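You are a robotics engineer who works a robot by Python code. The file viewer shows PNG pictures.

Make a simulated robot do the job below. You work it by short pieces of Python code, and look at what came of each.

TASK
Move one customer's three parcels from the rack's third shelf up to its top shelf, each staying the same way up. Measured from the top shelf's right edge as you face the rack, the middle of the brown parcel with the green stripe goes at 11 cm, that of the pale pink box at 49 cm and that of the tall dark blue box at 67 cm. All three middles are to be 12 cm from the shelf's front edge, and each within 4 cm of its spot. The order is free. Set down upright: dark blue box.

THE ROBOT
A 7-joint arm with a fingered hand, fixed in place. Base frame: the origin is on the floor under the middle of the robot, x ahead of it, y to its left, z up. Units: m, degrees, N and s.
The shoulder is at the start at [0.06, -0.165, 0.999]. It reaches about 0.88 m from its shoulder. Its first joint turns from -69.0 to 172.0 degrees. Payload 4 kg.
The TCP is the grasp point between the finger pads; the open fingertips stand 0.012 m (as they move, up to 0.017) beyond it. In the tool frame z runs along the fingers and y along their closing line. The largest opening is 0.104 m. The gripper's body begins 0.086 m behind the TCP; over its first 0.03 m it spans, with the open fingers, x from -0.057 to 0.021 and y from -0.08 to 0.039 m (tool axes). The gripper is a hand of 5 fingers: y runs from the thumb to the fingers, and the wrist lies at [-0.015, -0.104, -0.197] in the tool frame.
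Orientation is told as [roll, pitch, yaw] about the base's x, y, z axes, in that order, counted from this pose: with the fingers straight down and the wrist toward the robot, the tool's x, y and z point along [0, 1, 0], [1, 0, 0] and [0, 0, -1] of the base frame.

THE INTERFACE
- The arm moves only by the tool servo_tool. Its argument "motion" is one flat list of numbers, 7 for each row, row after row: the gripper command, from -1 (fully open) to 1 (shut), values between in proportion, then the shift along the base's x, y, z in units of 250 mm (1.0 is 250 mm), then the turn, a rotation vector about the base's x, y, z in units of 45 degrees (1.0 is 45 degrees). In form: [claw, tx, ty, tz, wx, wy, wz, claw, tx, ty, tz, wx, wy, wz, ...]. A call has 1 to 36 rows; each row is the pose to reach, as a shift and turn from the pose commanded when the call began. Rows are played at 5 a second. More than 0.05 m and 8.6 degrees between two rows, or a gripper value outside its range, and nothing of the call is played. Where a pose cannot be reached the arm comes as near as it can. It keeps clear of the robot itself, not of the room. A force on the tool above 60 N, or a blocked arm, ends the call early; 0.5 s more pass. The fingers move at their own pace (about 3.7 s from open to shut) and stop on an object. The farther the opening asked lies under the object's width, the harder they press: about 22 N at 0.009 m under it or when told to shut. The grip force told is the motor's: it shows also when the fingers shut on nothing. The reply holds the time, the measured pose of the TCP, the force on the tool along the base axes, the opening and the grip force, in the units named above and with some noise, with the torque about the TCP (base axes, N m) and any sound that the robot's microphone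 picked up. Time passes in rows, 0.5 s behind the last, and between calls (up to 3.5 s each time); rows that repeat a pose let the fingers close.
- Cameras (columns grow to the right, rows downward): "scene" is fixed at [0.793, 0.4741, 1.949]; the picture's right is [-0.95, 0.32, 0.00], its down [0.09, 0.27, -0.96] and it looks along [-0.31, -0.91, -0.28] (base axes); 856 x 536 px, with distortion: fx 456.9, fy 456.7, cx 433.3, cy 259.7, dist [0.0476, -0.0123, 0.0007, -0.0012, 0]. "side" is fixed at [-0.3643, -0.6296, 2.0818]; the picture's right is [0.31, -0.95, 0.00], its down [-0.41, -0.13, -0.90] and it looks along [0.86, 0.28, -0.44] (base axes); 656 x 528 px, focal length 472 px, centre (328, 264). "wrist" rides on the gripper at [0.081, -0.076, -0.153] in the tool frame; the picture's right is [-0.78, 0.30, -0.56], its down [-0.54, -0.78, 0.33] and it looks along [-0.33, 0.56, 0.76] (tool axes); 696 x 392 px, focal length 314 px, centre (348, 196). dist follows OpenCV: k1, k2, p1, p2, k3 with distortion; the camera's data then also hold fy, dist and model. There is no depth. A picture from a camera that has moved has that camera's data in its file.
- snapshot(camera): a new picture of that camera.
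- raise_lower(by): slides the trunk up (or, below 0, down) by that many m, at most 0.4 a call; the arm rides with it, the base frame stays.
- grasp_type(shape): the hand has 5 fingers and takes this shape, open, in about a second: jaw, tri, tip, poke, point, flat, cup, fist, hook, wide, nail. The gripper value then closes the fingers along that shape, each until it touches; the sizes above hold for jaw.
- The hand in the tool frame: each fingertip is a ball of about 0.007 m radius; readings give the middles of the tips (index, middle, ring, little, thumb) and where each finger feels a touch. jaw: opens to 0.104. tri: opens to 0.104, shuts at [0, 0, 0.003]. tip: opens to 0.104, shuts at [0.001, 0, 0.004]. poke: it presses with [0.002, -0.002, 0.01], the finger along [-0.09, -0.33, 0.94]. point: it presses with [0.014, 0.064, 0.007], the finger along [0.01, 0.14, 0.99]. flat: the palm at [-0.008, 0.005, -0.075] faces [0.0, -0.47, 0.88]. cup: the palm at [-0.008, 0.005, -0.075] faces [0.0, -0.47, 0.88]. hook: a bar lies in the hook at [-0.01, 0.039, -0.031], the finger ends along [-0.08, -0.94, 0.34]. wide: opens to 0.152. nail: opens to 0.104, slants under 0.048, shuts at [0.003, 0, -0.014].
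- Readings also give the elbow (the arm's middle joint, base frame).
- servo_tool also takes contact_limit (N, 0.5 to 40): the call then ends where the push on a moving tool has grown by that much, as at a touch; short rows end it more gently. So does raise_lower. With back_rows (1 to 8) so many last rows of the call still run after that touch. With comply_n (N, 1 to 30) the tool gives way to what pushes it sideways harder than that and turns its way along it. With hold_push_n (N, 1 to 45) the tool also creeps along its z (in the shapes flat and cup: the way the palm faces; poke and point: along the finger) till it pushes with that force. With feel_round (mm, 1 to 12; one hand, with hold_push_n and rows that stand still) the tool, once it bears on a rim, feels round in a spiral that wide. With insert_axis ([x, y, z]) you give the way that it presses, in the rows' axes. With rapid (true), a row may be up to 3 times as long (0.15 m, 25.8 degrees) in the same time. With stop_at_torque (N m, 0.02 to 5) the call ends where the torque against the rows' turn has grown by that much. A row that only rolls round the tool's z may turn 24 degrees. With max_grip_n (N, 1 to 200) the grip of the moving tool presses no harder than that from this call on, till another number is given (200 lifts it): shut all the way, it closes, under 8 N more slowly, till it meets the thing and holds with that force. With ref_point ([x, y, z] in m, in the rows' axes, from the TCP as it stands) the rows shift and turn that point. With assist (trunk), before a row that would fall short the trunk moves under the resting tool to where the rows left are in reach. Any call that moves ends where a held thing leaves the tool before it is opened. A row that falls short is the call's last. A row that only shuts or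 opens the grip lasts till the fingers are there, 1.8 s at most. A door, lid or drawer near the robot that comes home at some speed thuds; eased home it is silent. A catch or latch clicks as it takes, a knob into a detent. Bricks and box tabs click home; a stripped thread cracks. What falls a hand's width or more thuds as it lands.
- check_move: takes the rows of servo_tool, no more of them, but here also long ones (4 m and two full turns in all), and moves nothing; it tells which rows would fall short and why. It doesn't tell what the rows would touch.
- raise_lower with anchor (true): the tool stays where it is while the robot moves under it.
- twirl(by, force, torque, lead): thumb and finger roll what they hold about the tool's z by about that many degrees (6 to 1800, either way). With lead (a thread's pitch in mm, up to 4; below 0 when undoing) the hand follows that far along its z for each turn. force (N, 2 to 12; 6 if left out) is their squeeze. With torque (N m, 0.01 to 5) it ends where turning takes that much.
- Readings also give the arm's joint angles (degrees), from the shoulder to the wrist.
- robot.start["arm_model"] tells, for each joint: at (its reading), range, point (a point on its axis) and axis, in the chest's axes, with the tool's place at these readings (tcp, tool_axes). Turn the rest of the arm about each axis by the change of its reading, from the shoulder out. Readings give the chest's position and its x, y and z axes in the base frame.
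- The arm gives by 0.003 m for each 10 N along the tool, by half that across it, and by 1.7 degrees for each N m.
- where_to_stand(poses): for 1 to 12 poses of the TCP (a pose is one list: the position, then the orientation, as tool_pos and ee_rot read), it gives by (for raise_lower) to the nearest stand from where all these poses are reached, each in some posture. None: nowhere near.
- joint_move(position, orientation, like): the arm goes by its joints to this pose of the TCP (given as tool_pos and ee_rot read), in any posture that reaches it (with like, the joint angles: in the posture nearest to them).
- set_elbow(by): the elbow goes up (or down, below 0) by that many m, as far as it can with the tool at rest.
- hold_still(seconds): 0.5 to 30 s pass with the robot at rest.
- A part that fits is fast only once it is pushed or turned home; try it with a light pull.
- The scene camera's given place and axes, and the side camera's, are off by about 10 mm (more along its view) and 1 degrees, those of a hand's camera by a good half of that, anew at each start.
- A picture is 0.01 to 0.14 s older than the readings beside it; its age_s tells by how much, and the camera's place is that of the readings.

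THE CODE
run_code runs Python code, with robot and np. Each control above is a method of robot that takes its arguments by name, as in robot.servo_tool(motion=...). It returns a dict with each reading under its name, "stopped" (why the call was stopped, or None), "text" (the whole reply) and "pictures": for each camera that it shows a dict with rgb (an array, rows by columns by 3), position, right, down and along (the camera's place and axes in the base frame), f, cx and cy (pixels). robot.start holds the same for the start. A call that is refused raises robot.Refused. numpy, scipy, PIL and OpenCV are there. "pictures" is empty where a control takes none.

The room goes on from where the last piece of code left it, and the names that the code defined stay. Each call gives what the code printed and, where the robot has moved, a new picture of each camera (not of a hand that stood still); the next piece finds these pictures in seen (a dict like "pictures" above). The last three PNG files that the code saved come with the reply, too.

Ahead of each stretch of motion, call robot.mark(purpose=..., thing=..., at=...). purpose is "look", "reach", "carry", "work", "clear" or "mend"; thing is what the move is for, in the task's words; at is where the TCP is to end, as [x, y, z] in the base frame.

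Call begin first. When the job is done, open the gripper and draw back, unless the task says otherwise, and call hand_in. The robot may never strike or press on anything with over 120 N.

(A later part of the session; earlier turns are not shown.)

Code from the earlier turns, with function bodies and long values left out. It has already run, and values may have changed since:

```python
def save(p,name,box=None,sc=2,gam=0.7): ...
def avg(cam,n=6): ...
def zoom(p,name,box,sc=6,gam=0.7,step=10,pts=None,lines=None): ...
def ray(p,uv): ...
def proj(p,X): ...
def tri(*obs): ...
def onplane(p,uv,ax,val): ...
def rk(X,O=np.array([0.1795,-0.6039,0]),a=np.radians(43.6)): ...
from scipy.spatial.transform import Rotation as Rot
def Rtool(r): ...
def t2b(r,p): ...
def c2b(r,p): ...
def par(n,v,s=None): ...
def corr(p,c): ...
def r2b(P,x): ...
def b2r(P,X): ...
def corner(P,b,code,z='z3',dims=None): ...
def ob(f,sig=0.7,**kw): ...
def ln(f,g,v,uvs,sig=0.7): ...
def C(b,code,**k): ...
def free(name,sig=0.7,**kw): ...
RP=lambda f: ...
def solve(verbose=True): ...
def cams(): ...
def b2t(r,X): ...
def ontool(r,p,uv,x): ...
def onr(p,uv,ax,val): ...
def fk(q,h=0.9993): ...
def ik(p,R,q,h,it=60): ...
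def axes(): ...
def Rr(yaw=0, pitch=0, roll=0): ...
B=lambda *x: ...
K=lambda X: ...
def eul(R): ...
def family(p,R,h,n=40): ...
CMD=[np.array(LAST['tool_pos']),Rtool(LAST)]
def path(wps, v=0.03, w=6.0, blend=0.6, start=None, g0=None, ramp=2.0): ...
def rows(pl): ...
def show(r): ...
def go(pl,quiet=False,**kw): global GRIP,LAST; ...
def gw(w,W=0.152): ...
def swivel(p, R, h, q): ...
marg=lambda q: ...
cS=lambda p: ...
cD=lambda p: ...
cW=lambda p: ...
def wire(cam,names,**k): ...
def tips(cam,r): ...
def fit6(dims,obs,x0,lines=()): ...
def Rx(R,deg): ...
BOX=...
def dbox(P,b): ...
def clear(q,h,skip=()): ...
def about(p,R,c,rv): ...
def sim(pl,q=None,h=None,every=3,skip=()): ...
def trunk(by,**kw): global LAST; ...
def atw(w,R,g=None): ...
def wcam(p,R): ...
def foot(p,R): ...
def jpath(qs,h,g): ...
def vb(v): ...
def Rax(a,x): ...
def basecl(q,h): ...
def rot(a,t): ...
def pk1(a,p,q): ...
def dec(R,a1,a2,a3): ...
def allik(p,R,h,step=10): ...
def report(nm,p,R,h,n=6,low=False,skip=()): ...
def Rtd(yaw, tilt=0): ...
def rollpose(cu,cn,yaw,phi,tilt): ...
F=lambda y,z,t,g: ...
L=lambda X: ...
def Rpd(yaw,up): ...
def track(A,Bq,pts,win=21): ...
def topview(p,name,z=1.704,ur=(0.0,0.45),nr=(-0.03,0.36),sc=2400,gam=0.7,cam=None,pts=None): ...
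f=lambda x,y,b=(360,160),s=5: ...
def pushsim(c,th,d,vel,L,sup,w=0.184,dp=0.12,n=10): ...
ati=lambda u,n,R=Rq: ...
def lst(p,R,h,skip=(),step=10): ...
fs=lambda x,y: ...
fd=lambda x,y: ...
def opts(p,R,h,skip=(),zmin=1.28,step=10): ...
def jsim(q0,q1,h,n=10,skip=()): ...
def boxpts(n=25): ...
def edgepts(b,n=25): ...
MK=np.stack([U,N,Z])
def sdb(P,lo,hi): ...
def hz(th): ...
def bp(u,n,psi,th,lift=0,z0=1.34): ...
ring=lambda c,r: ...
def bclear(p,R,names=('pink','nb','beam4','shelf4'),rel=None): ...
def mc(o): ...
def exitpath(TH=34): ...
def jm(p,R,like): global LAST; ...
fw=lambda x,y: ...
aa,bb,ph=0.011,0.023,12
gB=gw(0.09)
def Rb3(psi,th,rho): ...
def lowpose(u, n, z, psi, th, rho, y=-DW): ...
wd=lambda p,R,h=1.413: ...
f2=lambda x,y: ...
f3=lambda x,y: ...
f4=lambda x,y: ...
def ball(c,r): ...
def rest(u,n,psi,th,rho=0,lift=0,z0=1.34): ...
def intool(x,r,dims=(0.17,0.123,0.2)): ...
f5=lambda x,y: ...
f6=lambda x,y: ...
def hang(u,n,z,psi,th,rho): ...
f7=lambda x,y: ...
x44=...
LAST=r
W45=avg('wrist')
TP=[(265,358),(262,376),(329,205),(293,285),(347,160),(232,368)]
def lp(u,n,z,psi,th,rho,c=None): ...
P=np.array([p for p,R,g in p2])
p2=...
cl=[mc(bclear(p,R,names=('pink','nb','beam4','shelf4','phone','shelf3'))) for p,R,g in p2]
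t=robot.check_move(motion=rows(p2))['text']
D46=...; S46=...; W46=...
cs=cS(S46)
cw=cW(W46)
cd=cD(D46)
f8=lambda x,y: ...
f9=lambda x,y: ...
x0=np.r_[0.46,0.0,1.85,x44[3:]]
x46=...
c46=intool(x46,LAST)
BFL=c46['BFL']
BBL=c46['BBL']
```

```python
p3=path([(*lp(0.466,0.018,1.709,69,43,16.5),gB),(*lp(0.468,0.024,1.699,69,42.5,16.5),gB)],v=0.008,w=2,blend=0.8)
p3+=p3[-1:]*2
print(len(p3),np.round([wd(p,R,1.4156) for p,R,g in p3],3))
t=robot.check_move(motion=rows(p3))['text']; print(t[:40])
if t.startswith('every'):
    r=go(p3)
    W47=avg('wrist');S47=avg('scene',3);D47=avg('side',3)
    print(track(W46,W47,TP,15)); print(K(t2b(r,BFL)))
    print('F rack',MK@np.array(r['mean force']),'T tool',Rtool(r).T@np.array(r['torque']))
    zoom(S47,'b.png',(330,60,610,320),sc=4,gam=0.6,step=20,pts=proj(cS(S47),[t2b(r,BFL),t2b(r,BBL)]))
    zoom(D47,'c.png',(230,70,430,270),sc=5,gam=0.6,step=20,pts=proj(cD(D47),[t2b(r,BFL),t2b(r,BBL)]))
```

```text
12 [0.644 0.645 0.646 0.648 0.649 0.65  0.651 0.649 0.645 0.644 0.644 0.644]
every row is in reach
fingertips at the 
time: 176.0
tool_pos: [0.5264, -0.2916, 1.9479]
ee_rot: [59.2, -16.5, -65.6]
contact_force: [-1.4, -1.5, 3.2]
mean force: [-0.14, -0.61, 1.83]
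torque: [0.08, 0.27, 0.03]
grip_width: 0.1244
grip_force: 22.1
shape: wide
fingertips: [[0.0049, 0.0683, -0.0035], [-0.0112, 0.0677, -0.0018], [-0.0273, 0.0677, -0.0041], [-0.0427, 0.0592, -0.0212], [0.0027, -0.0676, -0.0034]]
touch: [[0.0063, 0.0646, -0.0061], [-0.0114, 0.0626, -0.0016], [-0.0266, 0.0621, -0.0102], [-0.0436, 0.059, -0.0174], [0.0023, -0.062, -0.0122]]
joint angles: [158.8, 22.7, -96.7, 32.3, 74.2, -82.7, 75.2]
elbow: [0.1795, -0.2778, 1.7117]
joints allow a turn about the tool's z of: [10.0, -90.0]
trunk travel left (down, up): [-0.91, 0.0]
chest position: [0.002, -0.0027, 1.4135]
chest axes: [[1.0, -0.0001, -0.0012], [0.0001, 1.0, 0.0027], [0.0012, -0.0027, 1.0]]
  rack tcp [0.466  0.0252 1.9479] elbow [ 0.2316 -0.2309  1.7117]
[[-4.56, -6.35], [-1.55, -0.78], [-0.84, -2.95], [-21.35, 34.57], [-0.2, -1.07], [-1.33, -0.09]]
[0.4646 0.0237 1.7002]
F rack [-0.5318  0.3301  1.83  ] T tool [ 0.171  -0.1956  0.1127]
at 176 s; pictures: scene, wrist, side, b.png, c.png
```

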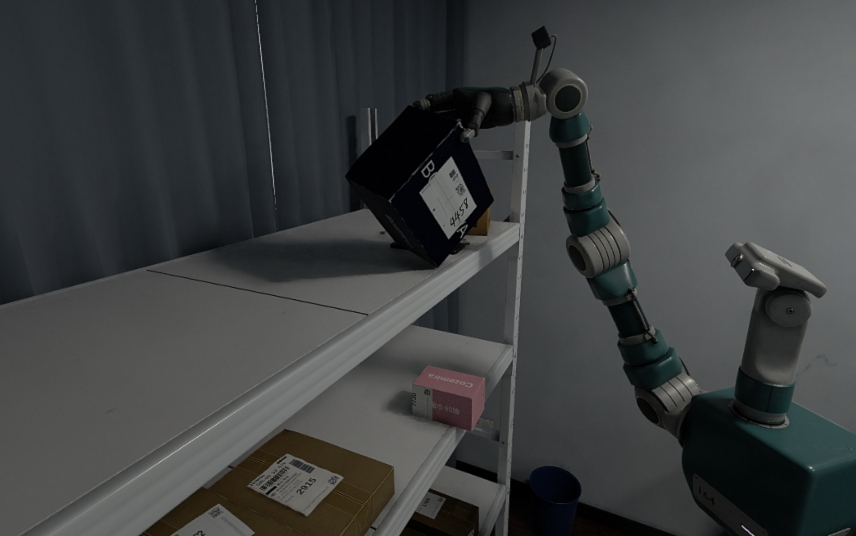

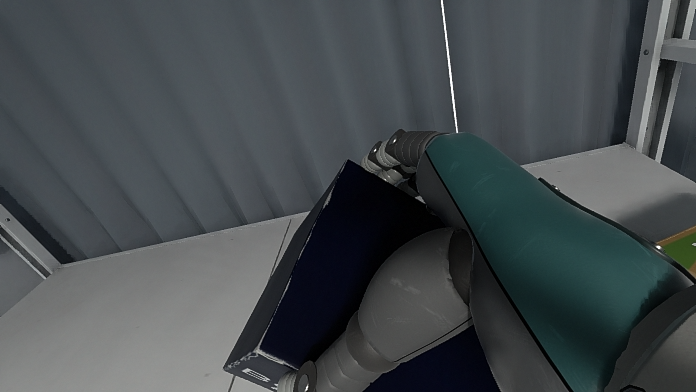

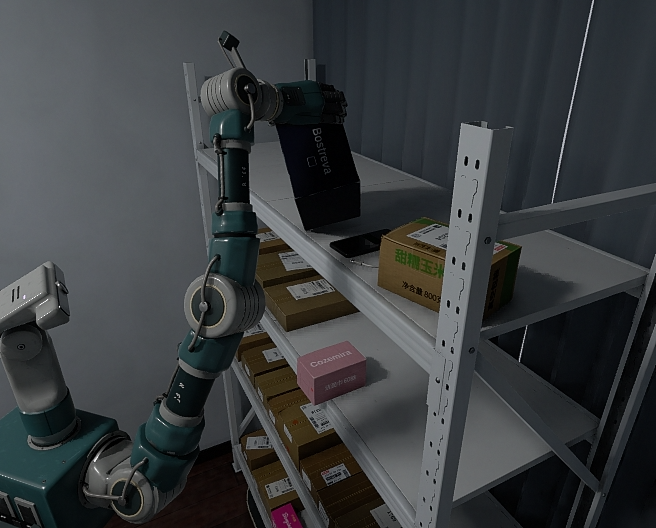

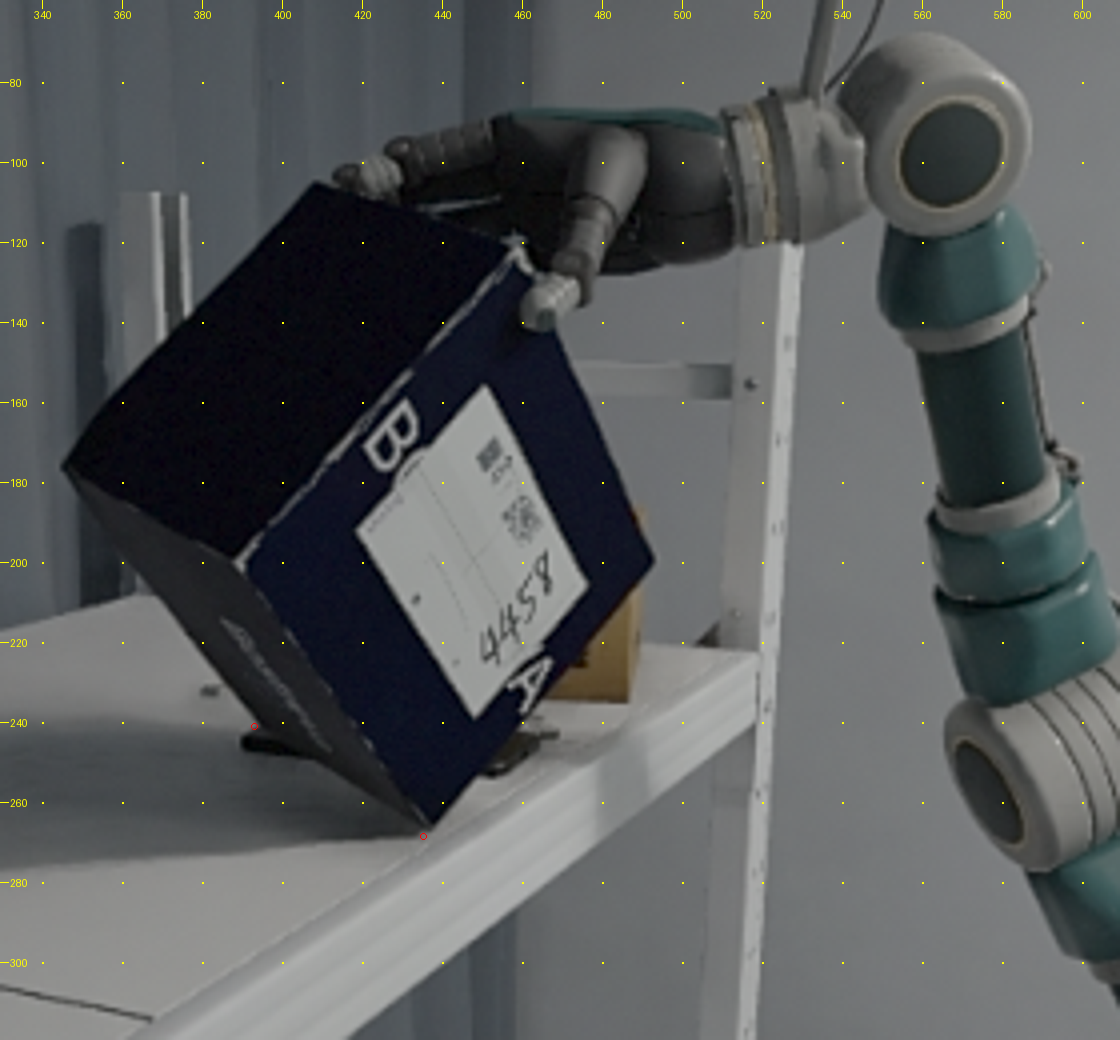

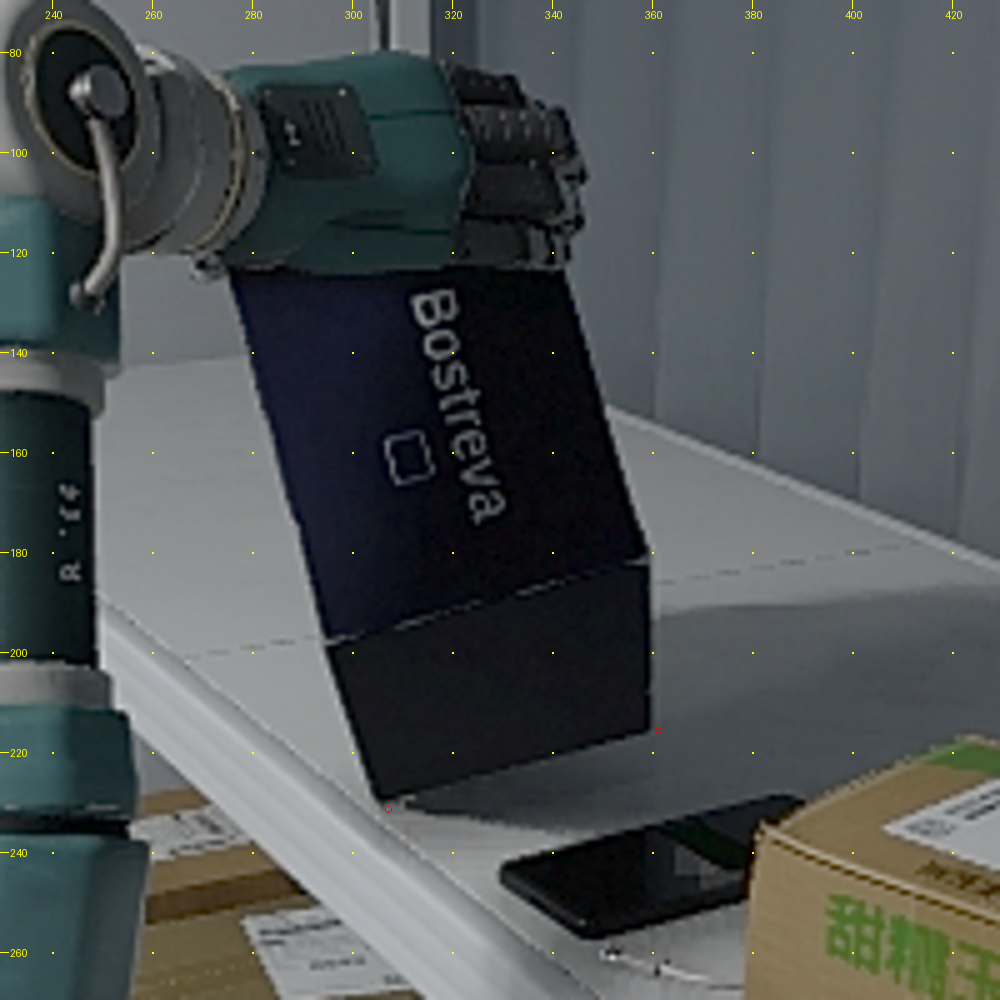

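```python
cs=cS(S47);cw=cW(W47);cd=cD(D47)
x47=fit6((0.17,0.123,0.2),[(cs,'TFL',f8(239,567)),(cs,'TFR',f8(518,243)),(cs,'BFR',f8(656,561)),(cs,'BFL',f8(433,827)),(cs,'TBL',f8(60,467)),(cs,'TBR',f8(315,180)),(cw,'TFR',np.array(f3(396,900))+[-4.56,-6.35]),(cw,'TFL',np.array(f3(256,939))+[-1.33,-0.1]),(cw,'TBR',np.array(f3(691,211))+[-0.2,-1.07]),(cd,'BBL',f9(652,732)),(cd,'BBR',f9(649,559)),(cd,'BFL',f9(376,802)),(cd,'BFR',f9(325,645))],x46)
c47=intool(x47,LAST)
cm={k:(c46[k]+2*c47[k])/3 for k in c46}
ex_=cm['TFR']-cm['BFR'];ey_=cm['TBR']-cm['TFR'];ez_=cm['TFL']-cm['TFR']
Rrel=Rot.from_matrix(np.stack([v/np.linalg.norm(v) for v in(ex_,ey_,ez_)],1)).as_matrix(); Cc=cm['BFL']
def bx(u,n,z,psi,th,rho=0):
    R=Rb3(psi,th,rho)@Rrel.T; return B(u,n,z)-R@Cc,R
c0=K(CMD[0]+CMD[1]@Cc); print('corner by command',c0)
def boxP(p,R):
    c=np.array([[x,y,z] for x in(0,0.2) for y in(0,0.123) for z in(0,-0.17)]); return (edgepts(BOX['phone'],40)-K(p+R@Cc))@(MK@R@Rrel)
phc=lambda p,R:round(float(sdb(boxP(p,R),[0,0,-0.17],[0.2,0.123,0]).min()),3)
zc=c0[2]+0.001
ws=[(*bx(c0[0]-0.001,c0[1]-0.001,zc,69+21*min(1,t*1.3)+2*(1-t),42-27*t,14*max(0,1-t*1.25)),gB) for t in np.linspace(0.125,1,8)]
p4=path(ws+[(*bx(0.475,0.022,zc,90,13),gB),(*bx(0.51,0.028,zc,90,9.5),gB)],v=0.014,w=3.2,blend=0.6)
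print(len(p4),[phc(p,R) for p,R,g in p4]); print(np.round([K(p+R@Cc) for p,R,g in p4[::2]],4))
p5=path([(*bx(0.60,0.04,zc,90,5),gB),(*bx(0.68,0.051,1.702,90,0.5),gB),(*bx(0.755,0.0605,1.702,90,0),gB)],v=0.016,start=p4[-1][:2])
print([phc(p,R) for p,R,g in p5]); sim(p4+p5,skip=('blue',))
```

```text
centre [0.4591 0.0491 1.8436] rot(u,n,z) [ 4.8142 44.8477 23.8345] rms 0.9906126682716645
  BFL [0.4633 0.0184 1.702 ]
  BFR [ 0.3558 -0.0486  1.8154]
  BBL [0.4224 0.131  1.7298]
  BBR [0.3149 0.0641 1.8431]
  tool TFR [ 0.0273 -0.0594 -0.0079]
  tool TBR [ 0.0219  0.0634 -0.0025]
  tool BFR [-0.1681 -0.0661 -0.0503]
  tool BBR [-0.1735  0.0567 -0.0449]
  tool TFL [-0.0084 -0.0682  0.1581]
  tool BFL [-0.2037 -0.075   0.1157]
  tool BBL [-0.2092  0.0478  0.1211]
  edge F at x=0 [ 0.     -0.0603 -0.0138] rel pitch 12.2
  edge B at x=0 [ 0.      0.0626 -0.0073] rel pitch 12.2
corner by command [0.4671 0.0204 1.7002]
17 [0.039, 0.039, 0.039, 0.038, 0.036, 0.034, 0.031, 0.028, 0.025, 0.022, 0.019, 0.016, 0.012, 0.009, 0.009, 0.009, 0.008]
[[0.467  0.0204 1.7002]
 [0.4663 0.0197 1.7009]
 [0.4662 0.0196 1.701 ]
 [0.4662 0.0195 1.701 ]
 [0.4663 0.0195 1.701 ]
 [0.4663 0.0195 1.701 ]
 [0.4669 0.0196 1.701 ]
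 [0.4905 0.0246 1.7011]
 [0.51   0.028  1.7012]]
[0.009, 0.009, 0.009, 0.012, 0.027, 0.045, 0.063, 0.081, 0.1, 0.118, 0.134, 0.15, 0.166, 0.181, 0.193, 0.197]
0 [158.  24. -96.  33.  74. -82.  75.] e0.0001 tcp [0.466 0.025 1.947] elb [ 0.23 -0.23  1.71] (0.154, 'elbow', 'beam4') (0.21, 'brown')
3 [159.  31. -93.  39.  78. -80.  77.] e0.0000 tcp [0.441 0.03  1.946] elb [ 0.19 -0.21  1.69] (0.133, 'elbow', 'beam4') (0.183, 'brown')
6 [157.  38. -89.  40.  83. -78.  76.] e0.0000 tcp [0.415 0.045 1.941] elb [ 0.17 -0.19  1.67] (0.114, 'elbow', 'beam4') (0.145, 'brown')
9 [155.  42. -84.  39.  89. -76.  74.] e0.0000 tcp [0.393 0.066 1.932] elb [ 0.15 -0.17  1.65] (0.088, 'fore', 'brown') (0.111, 'brown')
12 [152.  51. -82.  46.  92. -72.  78.] e0.0000 tcp [0.366 0.081 1.917] elb [ 0.12 -0.15  1.62] (0.053, 'fore', 'brown') (0.075, 'brown')
15 [148.  57. -81.  58.  91. -63.  88.] e0.0000 tcp [0.378 0.088 1.904] elb [ 0.1  -0.13  1.59] (0.031, 'fore', 'brown') (0.06, 'brown')
18 [146.  57. -82.  60.  91. -60.  91.] e0.0000 tcp [0.397 0.092 1.9  ] elb [ 0.11 -0.13  1.58] (0.026, 'fore', 'brown') (0.072, 'brown')
21 [143.  56. -83.  63.  88. -53.  97.] e0.0000 tcp [0.442 0.099 1.894] elb [ 0.12 -0.12  1.58] (0.015, 'fore', 'brown') (0.109, 'phone')
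24 [139.  53. -85.  64.  84. -45. 105.] e0.0000 tcp [0.488 0.107 1.886] elb [ 0.14 -0.11  1.58] (0.017, 'fore', 'beam4') (0.096, 'phone')
27 [136.  50. -86.  63.  79. -40. 111.] e0.0000 tcp [0.534 0.114 1.881] elb [ 0.17 -0.11  1.58] (0.009, 'fore', 'beam4') (0.095, 'phone')
30 [134.  44. -87.  57.  77. -36. 113.] e0.0000 tcp [0.58 0.12 1.88] elb [ 0.2  -0.11  1.59] (0.007, 'fore', 'beam4') (0.095, 'shelf4')
32 [133.  42. -87.  55.  77. -35. 113.] e0.0000 tcp [0.595 0.122 1.879] elb [ 0.21 -0.11  1.6 ] (0.007, 'fore', 'beam4') (0.095, 'shelf4')
at 176 s; pictures: none, as the robot has not moved
```

```python
ws=[(*bx(c0[0]-0.001,c0[1]-0.001,zc,69+19*min(1,t*1.3)+2*(1-t),42-26.5*t,14*max(0,1-t*1.25)),gB) for t in np.linspace(0.125,1,8)]
p4=path(ws+[(*bx(0.475,0.022,zc,88,13.5),gB),(*bx(0.51,0.028,zc,87,10),gB)],v=0.013,w=3.0,blend=0.6)
print(len(p4),[phc(p,R) for p,R,g in p4]); print(sim(p4,skip=('blue',),every=6))
t=robot.check_move(motion=rows(p4))['text']; print(t[:40])
if t.startswith('every'):
    r=go(p4)
    W48=avg('wrist');S48=avg('scene',3);D48=avg('side',3)
    print(track(W46,W48,TP,15)); print(K(t2b(r,Cc)))
    print('F rack',MK@np.array(r['contact_force']),'T tool',Rtool(r).T@np.array(r['torque']))
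    zoom(S48,'b.png',(300,80,580,320),sc=4,gam=0.6,step=20,pts=proj(cS(S48),[t2b(r,c) for c in cm.values()]))
    zoom(D48,'c.png',(270,90,500,340),sc=4,gam=0.6,step=20,pts=proj(cD(D48),[t2b(r,c) for c in cm.values()]))
    for ps in(86,82):
        a=np.radians(ps); e=np.array([0.668,0.119])+0.085*np.array([np.sin(a),np.cos(a)])+0.0615*np.array([np.cos(a),-np.sin(a)])
        p5=path([(*bx(0.60,0.04,zc,85,5.5),gB),(*bx(0.685,0.053,1.702,ps,1),gB),(*bx(*e,1.702,ps,0),gB)],v=0.016); print(ps,e); sim(p5,skip=('blue',))
```

```text
18 [0.039, 0.039, 0.039, 0.038, 0.037, 0.035, 0.032, 0.029, 0.027, 0.024, 0.021, 0.018, 0.014, 0.01, 0.009, 0.009, 0.009, 0.008]
0 [158.  24. -96.  33.  74. -82.  75.] e0.0001 tcp [0.466 0.025 1.947] elb [ 0.23 -0.23  1.71] (0.155, 'elbow', 'beam4') (0.21, 'brown')
6 [158.  37. -90.  41.  82. -78.  77.] e0.0000 tcp [0.419 0.043 1.942] elb [ 0.17 -0.19  1.68] (0.117, 'elbow', 'beam4') (0.152, 'brown')
12 [154.  48. -83.  44.  90. -74.  78.] e0.0000 tcp [0.373 0.076 1.922] elb [ 0.13 -0.15  1.63] (0.067, 'fore', 'brown') (0.087, 'brown')
17 [150.  58. -83.  62.  87. -63.  93.] e0.0001 tcp [0.38  0.082 1.904] elb [ 0.1  -0.13  1.59] (0.043, 'fore', 'brown') (0.063, 'brown')
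0.043
every row is in reach
fingertips at the 
time: 180.1
tool_pos: [0.5062, -0.3936, 1.9031]
ee_rot: [91.7, -1.7, -50.2]
contact_force: [-2.2, -1.6, -2.5]
torque: [0.14, 0.19, 0.1]
grip_width: 0.1244
grip_force: 21.9
shape: wide
fingertips: [[0.0067, 0.0687, -0.0039], [-0.0112, 0.0677, -0.0018], [-0.0273, 0.0677, -0.0041], [-0.0433, 0.0579, -0.0195], [-0.0001, -0.0685, -0.0029]]
touch: [[0.0055, 0.0641, -0.0057], [-0.0097, 0.0634, -0.0023], [-0.0268, 0.0634, -0.0094], [-0.0438, 0.0582, -0.0162], [0.0, -0.0616, -0.0127]]
joint angles: [151.5, 57.5, -85.3, 62.9, 88.0, -63.1, 94.0]
elbow: [0.1529, -0.4414, 1.5906]
joints allow a turn about the tool's z of: [40.0, -110.0]
trunk travel left (down, up): [-0.91, 0.0]
chest position: [0.0017, -0.0064, 1.4128]
chest axes: [[1.0, 0.0002, -0.0011], [-0.0002, 1.0, 0.0044], [0.0011, -0.0044, 1.0]]
  rack tcp [0.3793 0.0826 1.9031] elbow [ 0.0967 -0.1346  1.5906]
[[-0.54, -2.26], [-0.58, -0.65], [-0.27, -1.15], [-0.37, -1.57], [-0.08, -0.68], [-0.58, -0.48]]
[0.5083 0.0269 1.7005]
F rack [-2.6852 -0.4358 -2.5   ] T tool [ 0.0948 -0.0534  0.2321]
86 [0.7571 0.0636]
0 [151.  58. -85.  62.  88. -62.  94.] e0.0002 tcp [0.384 0.083 1.903] elb [ 0.1  -0.13  1.59] (0.044, 'fore', 'brown') (0.066, 'brown')
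3 [148.  57. -87.  67.  83. -56. 103.] e0.0000 tcp [0.426 0.086 1.897] elb [ 0.11 -0.13  1.59] (0.039, 'fore', 'brown') (0.101, 'brown')
6 [144.  55. -89.  69.  78. -49. 111.] e0.0000 tcp [0.472 0.092 1.89 ] elb [ 0.13 -0.12  1.59] (0.039, 'fore', 'beam4') (0.103, 'phone')
9 [140.  51. -90.  68.  74. -43. 118.] e0.0000 tcp [0.517 0.102 1.883] elb [ 0.15 -0.12  1.59] (0.028, 'fore', 'beam4') (0.094, 'phone')
12 [138.  46. -91.  64.  70. -39. 123.] e0.0000 tcp [0.562 0.109 1.881] elb [ 0.18 -0.11  1.6 ] (0.023, 'fore', 'beam4') (0.097, 'shelf4')
15 [136.  42. -91.  60.  69. -37. 125.] e0.0000 tcp [0.593 0.113 1.879] elb [ 0.21 -0.11  1.6 ] (0.021, 'fore', 'beam4') (0.095, 'shelf4')
82 [0.7607 0.0699]
0 [151.  58. -85.  62.  88. -62.  94.] e0.0002 tcp [0.384 0.083 1.903] elb [ 0.1  -0.13  1.59] (0.044, 'fore', 'brown') (0.066, 'brown')
3 [148.  57. -87.  67.  83. -56. 103.] e0.0000 tcp [0.426 0.086 1.897] elb [ 0.11 -0.13  1.59] (0.039, 'fore', 'brown') (0.101, 'brown')
6 [145.  55. -90.  70.  76. -50. 114.] e0.0000 tcp [0.472 0.089 1.89 ] elb [ 0.12 -0.12  1.59] (0.043, 'fore', 'beam4') (0.102, 'phone')
9 [142.  51. -92.  72.  66. -46. 126.] e0.0000 tcp [0.518 0.092 1.883] elb [ 0.15 -0.12  1.59] (0.04, 'fore', 'beam4') (0.095, 'phone')
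12 [139.  46. -93.  67.  62. -43. 131.] e0.0000 tcp [0.563 0.101 1.88 ] elb [ 0.18 -0.12  1.6 ] (0.035, 'fore', 'beam4') (0.097, 'shelf4')
15 [137.  42. -93.  63.  61. -41. 133.] e0.0000 tcp [0.594 0.108 1.879] elb [ 0.2  -0.12  1.61] (0.032, 'fore', 'beam4') (0.095, 'shelf4')
at 180 s; pictures: scene, wrist, side, b.png, c.png
```

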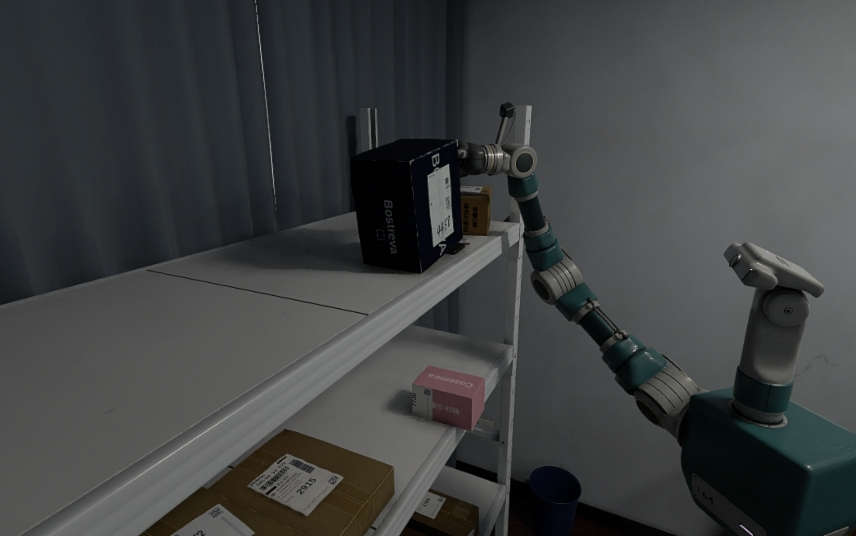

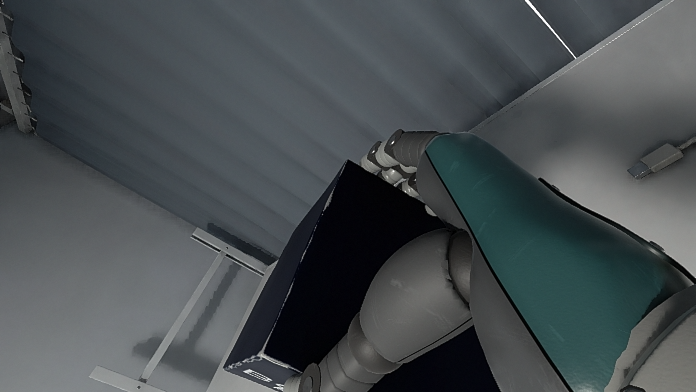

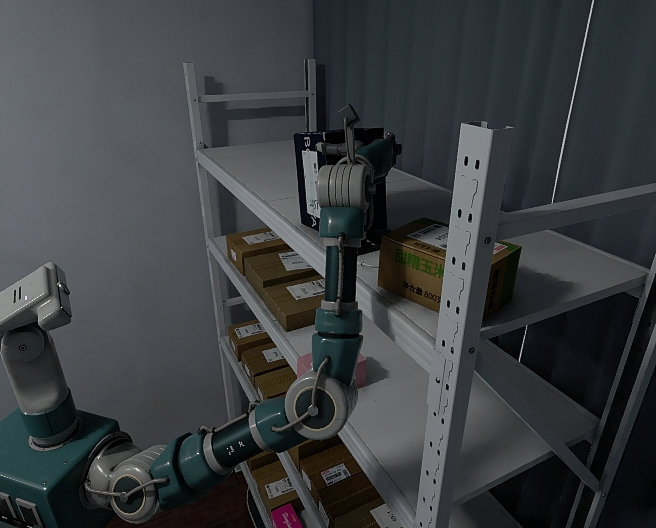

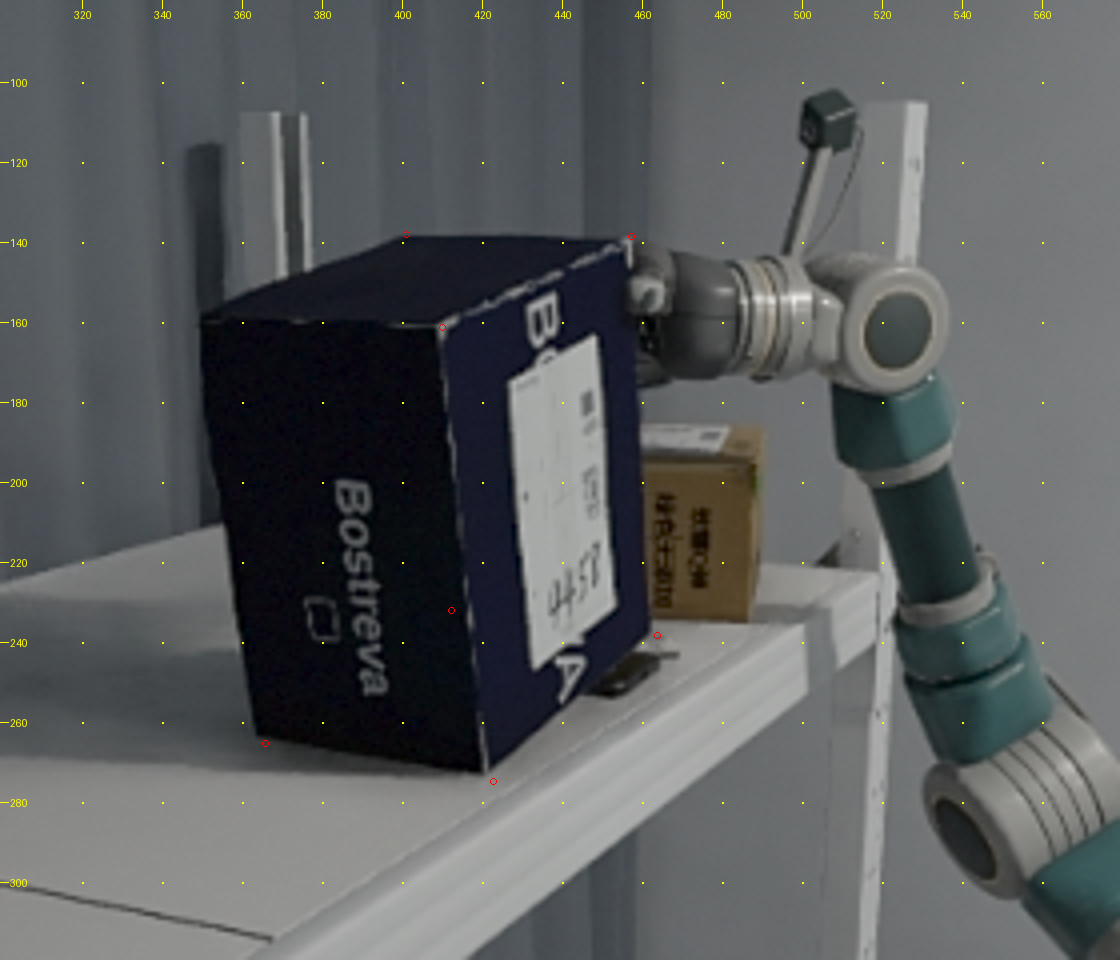

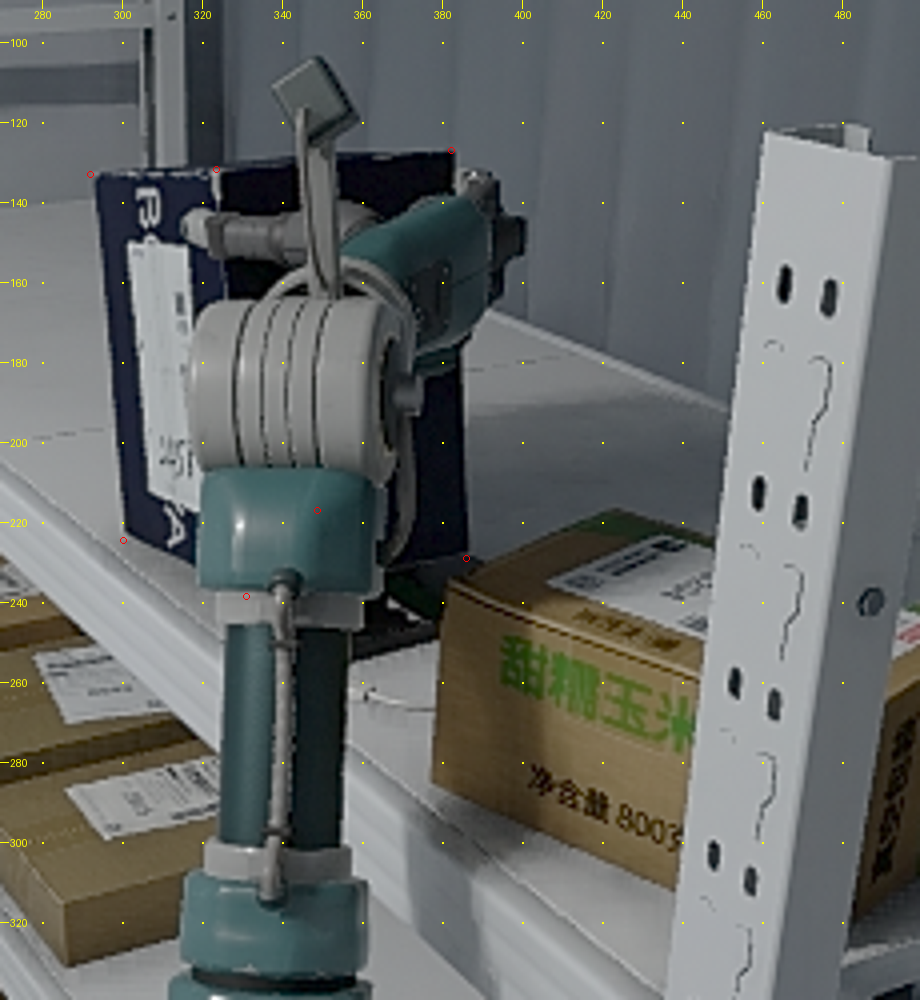

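```python
ps=87; a=np.radians(ps); e=np.array([0.671,0.118])+0.085*np.array([np.sin(a),np.cos(a)])+0.0615*np.array([np.cos(a),-np.sin(a)])
p5=path([(*bx(0.57,0.035,zc,86,7.5),gB),(*bx(0.685,0.052,1.7015,86,0.5),gB),(*bx(*e,1.7015,ps,0),gB)],v=0.016)
print([phc(p,R) for p,R,g in p5[:7]],sim(p5,skip=('blue',),every=20))
t=robot.check_move(motion=rows(p5))['text']; print(t[:40])
if t.startswith('every'):
    r=go(p5)
    W49=avg('wrist');S49=avg('scene',3);D49=avg('side',3)
    print(track(W48,W49,TP,15)); print(K(t2b(r,Cc)))
    print('F rack',MK@np.array(r['contact_force']),'T tool',Rtool(r).T@np.array(r['torque']))
    zoom(S49,'b.png',(250,100,550,350),sc=4,gam=0.6,step=20,pts=proj(cS(S49),[t2b(r,c) for c in cm.values()]))
    zoom(D49,'c.png',(230,70,460,320),sc=4,gam=0.6,step=20,pts=proj(cD(D49),[t2b(r,c) for c in cm.values()]))
```

```text
0 [151.  58. -85.  62.  88. -62.  94.] e0.0002 tcp [0.384 0.083 1.903] elb [ 0.1  -0.13  1.59] (0.044, 'fore', 'brown') (0.066, 'brown')
15 [135.  42. -91.  59.  70. -37. 123.] e0.0000 tcp [0.596 0.114 1.879] elb [ 0.21 -0.11  1.6 ] (0.019, 'fore', 'beam4') (0.094, 'shelf4')
[0.009, 0.01, 0.011, 0.011, 0.021, 0.039, 0.057] 0.019
every row is in reach
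fingertips at the 
time: 184.1
tool_pos: [0.6808, -0.2617, 1.878]
ee_rot: [101.7, -1.5, -50.7]
contact_force: [-0.9, -0.3, -3.9]
torque: [0.08, 0.21, 0.09]
grip_width: 0.1238
grip_force: 22.3
shape: wide
fingertips: [[0.0067, 0.0687, -0.0039], [-0.0112, 0.0677, -0.0018], [-0.0281, 0.067, -0.004], [-0.0433, 0.0579, -0.0195], [-0.0001, -0.0685, -0.0029]]
touch: [[0.0064, 0.0638, -0.0051], [-0.0109, 0.0635, -0.0019], [-0.0279, 0.0623, -0.0099], [-0.0437, 0.058, -0.0163], [0.0002, -0.062, -0.0117]]
joint angles: [135.4, 42.5, -90.4, 61.2, 68.1, -38.0, 124.7]
elbow: [0.2448, -0.3804, 1.6031]
joints allow a turn about the tool's z of: [50.0, -100.0]
trunk travel left (down, up): [-0.91, 0.0]
chest position: [0.0037, -0.0061, 1.4143]
chest axes: [[1.0, 0.0001, -0.0028], [-0.0001, 1.0, 0.0035], [0.0028, -0.0035, 1.0]]
  rack tcp [0.5959 0.1138 1.878 ] elbow [ 0.2047 -0.1123  1.6031]
[[-0.56, -0.57], [-0.61, 0.14], [0.02, -0.2], [-0.51, -0.09], [-0.06, 0.34], [0.05, 0.34]]
[0.7583 0.0612 1.7001]
F rack [-0.8467 -0.4279 -3.9   ] T tool [ 0.0514 -0.1094  0.2097]
at 184 s; pictures: scene, wrist, side, b.png, c.png
```

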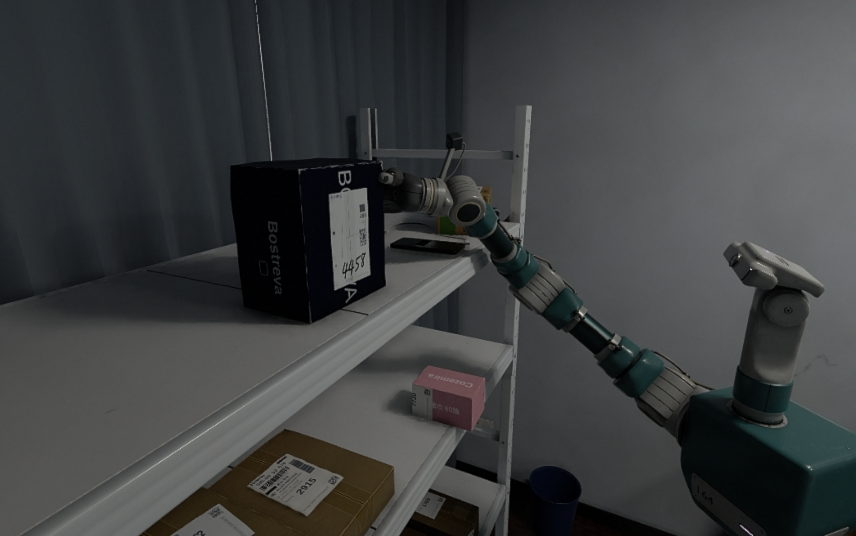

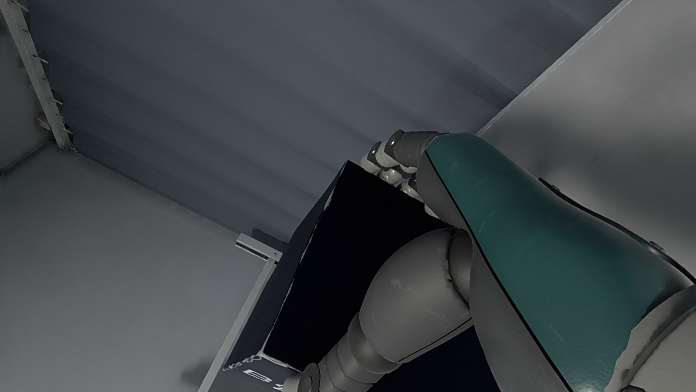

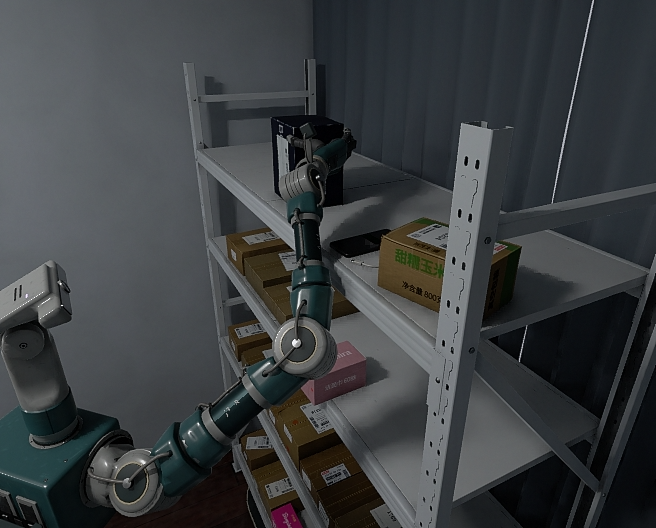

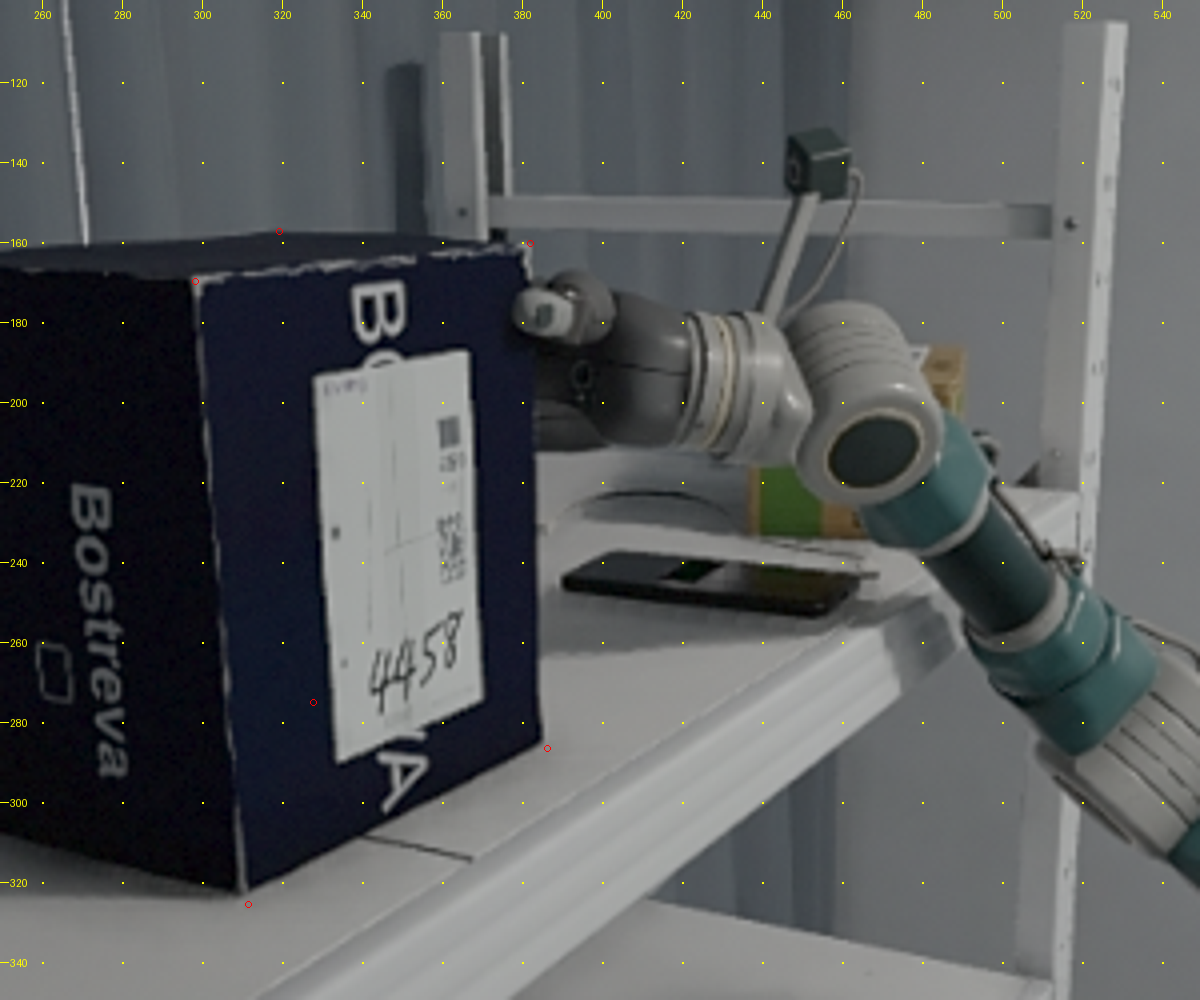

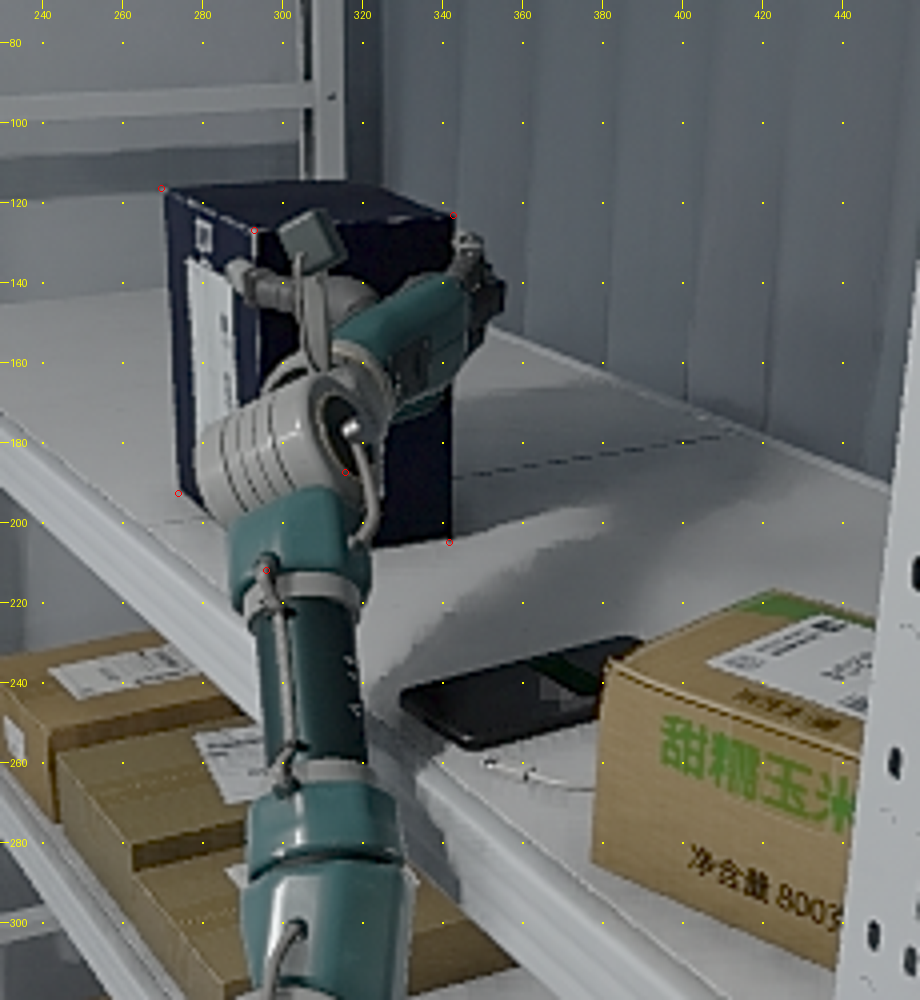

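```python
cs=cS(S49);cd=cD(D49)
fa=lambda x,y:f(x,y,(250,100),4); fb=lambda x,y:f(x,y,(230,70),4)
x49=fit6((0.169,0.123,0.199),[(cs,'TFL',fa(196,281)),(cs,'TFR',fa(528,246)),(cs,'BFR',fa(544,742)),(cs,'BFL',fa(244,894)),(cs,'TBL',(230,165)),(cs,'BBL',(243.5,307)),(cd,'TFL',fb(164,188)),(cd,'TFR',fb(255,230)),(cd,'TBR',fb(455,215)),(cd,'BBR',fb(453,539))],[0.67,0.12,1.8])
BOX['blue']=([0.582,0.055,1.702],[0.76,0.19,1.902])
for h in(1.015,1.06,1.12):
    report('pink',B(0.378,-0.018,1.38),Rpd(0,0),h,n=5,skip=('pink',))
pl=path([(B(0.555,0.095,1.88),Rr(84,-10),-0.9),(B(0.47,-0.03,1.87),Rr(50,-3,-35),gw(0.125)),(B(0.39,-0.08,1.82),Rr(10,0,-80),gw(0.11)),(B(0.378,-0.075,1.78),Rpd(0,0),gw(0.11))],v=0.025,w=6.5)
print(len(pl)); sim(pl,every=2)
```

```text
centre [0.6694 0.1199 1.8013] rot(u,n,z) [ 0.437  -0.0092  3.2117] rms 0.7690271447403073
  BFL [0.7572 0.0639 1.7013]
  BFR [0.5884 0.0545 1.7013]
  BBL [0.7503 0.1867 1.7023]
  BBR [0.5816 0.1773 1.7022]
pink h 1.015 28 wrist dist 0.345
     [ 165.   61. -120.  124.    9.  -93.   71.] [ 0.06 -0.15  1.19] (0.097, 'elbow', 'post') 
     [ 99.  55. -42. 124. -10. -92.  35.] [ 0.18 -0.06  1.06] (0.035, 'elbow', 'shelf2') 
     [ 80.  15.  -3. 124. -28. -77.  -8.] [ 0.4  -0.1   0.98] (0.036, 'elbow', 'shelf2') 
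     [ 12. 139.  23. 124.  22. -86.  97.] [ 0.05 -0.27  1.27] (0.109, 'flange', 'shelf3') 
     [-52. 116. 103. 124.  -1. -94.  53.] [ 0.11 -0.1   1.12] (0.088, 'elbow', 'post') 
pink h 1.06 30 wrist dist 0.313
     [ 163.   64. -123.  131.    4.  -97.   74.] [ 0.06 -0.14  1.21] (0.088, 'elbow', 'post') 
     [ 81.  49. -27. 131. -18. -91.  28.] [ 0.21 -0.06  1.04] (0.021, 'elbow', 'shelf2') 
     [ 71.   6.   3. 131. -31. -71. -15.] [ 0.43 -0.14  0.97] (0.067, 'elbow', 'shelf2') 
     [ 10. 137.  20. 131.  18. -92. 101.] [ 0.05 -0.26  1.31] (0.109, 'flange', 'shelf3') 
     [-60. 113. 105. 131.  -5. -97.  55.] [ 0.1  -0.09  1.14] (0.079, 'elbow', 'post') 
pink h 1.12 30 wrist dist 0.275
     [ 158.   67. -127.  138.   -3. -103.   77.] [ 0.05 -0.13  1.25] (0.078, 'elbow', 'post') 
     [ 74.  59. -32. 138. -21. -94.  40.] [ 0.15 -0.07  1.09] (0.053, 'elbow', 'shelf2') 
     [ 59.  15.   0. 138. -31. -72.  -3.] [ 0.37 -0.13  0.97] (0.059, 'elbow', 'shelf2') 
     [   6.  136.   16.  138.   12. -101.  106.] [ 0.06 -0.24  1.37] (0.109, 'flange', 'shelf3') 
     [ -45.  109.   79.  138.   -8. -102.   68.] [ 0.07 -0.11  1.21] (0.07, 'elbow', 'post') 
24
0 [135.  43. -90.  60.  70. -38. 123.] e0.0002 tcp [0.591 0.111 1.879] elb [ 0.2  -0.11  1.6 ] (0.02, 'fore', 'beam4') (0.009, 'blue')
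2 [139.  48. -91.  68.  69. -44. 124.] e0.0000 tcp [0.556 0.092 1.879] elb [ 0.17 -0.12  1.6 ] (0.035, 'fore', 'beam4') (0.038, 'blue')
4 [144.  51. -94.  78.  57. -51. 129.] e0.0000 tcp [0.533 0.063 1.877] elb [ 0.15 -0.12  1.6 ] (0.064, 'fore', 'beam4') (0.075, 'blue')
6 [149.  52. -96.  88.  47. -60. 131.] e0.0000 tcp [0.512 0.032 1.875] elb [ 0.13 -0.13  1.61] (0.078, 'elbow', 'beam4') (0.103, 'beam4')
8 [153.  53. -99.  96.  40. -69. 130.] e0.0000 tcp [0.492 0.002 1.873] elb [ 0.12 -0.14  1.61] (0.082, 'elbow', 'beam4') (0.117, 'beam4')
10 [ 157.   53. -102.  103.   34.  -77.  126.] e0.0000 tcp [ 0.472 -0.026  1.869] elb [ 0.11 -0.15  1.62] (0.087, 'elbow', 'beam4') (0.132, 'phone')
12 [ 160.   53. -105.  107.   32.  -82.  117.] e0.0000 tcp [ 0.454 -0.04   1.86 ] elb [ 0.1  -0.16  1.62] (0.092, 'elbow', 'beam4') (0.13, 'beam4')
14 [ 163.   53. -108.  111.   29.  -86.  109.] e0.0000 tcp [ 0.438 -0.05   1.85 ] elb [ 0.09 -0.17  1.62] (0.097, 'elbow', 'beam4') (0.116, 'beam4')
16 [ 167.   53. -111.  115.   27.  -90.  100.] e0.0000 tcp [ 0.421 -0.06   1.84 ] elb [ 0.08 -0.17  1.63] (0.103, 'elbow', 'beam4') (0.104, 'beam4')
18 [ 170.   53. -115.  119.   24.  -93.   91.] e0.0000 tcp [ 0.405 -0.071  1.829] elb [ 0.07 -0.18  1.63] (0.109, 'elbow', 'beam4') (0.096, 'beam4')
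20 [ 170.   55. -115.  124.   20.  -96.   80.] e0.0000 tcp [ 0.389 -0.078  1.814] elb [ 0.07 -0.18  1.62] (0.108, 'elbow', 'beam4') (0.089, 'beam4')
22 [ 170.   56. -118.  129.   17. -100.   72.] e0.0000 tcp [ 0.379 -0.076  1.784] elb [ 0.06 -0.17  1.61] (0.107, 'elbow', 'beam4') (0.081, 'beam4')
23 [ 170.   56. -119.  129.   16. -101.   71.] e0.0000 tcp [ 0.378 -0.075  1.78 ] elb [ 0.06 -0.17  1.61] (0.107, 'elbow', 'beam4') (0.08, 'beam4')
at 184 s; pictures: none, as the robot has not moved
```

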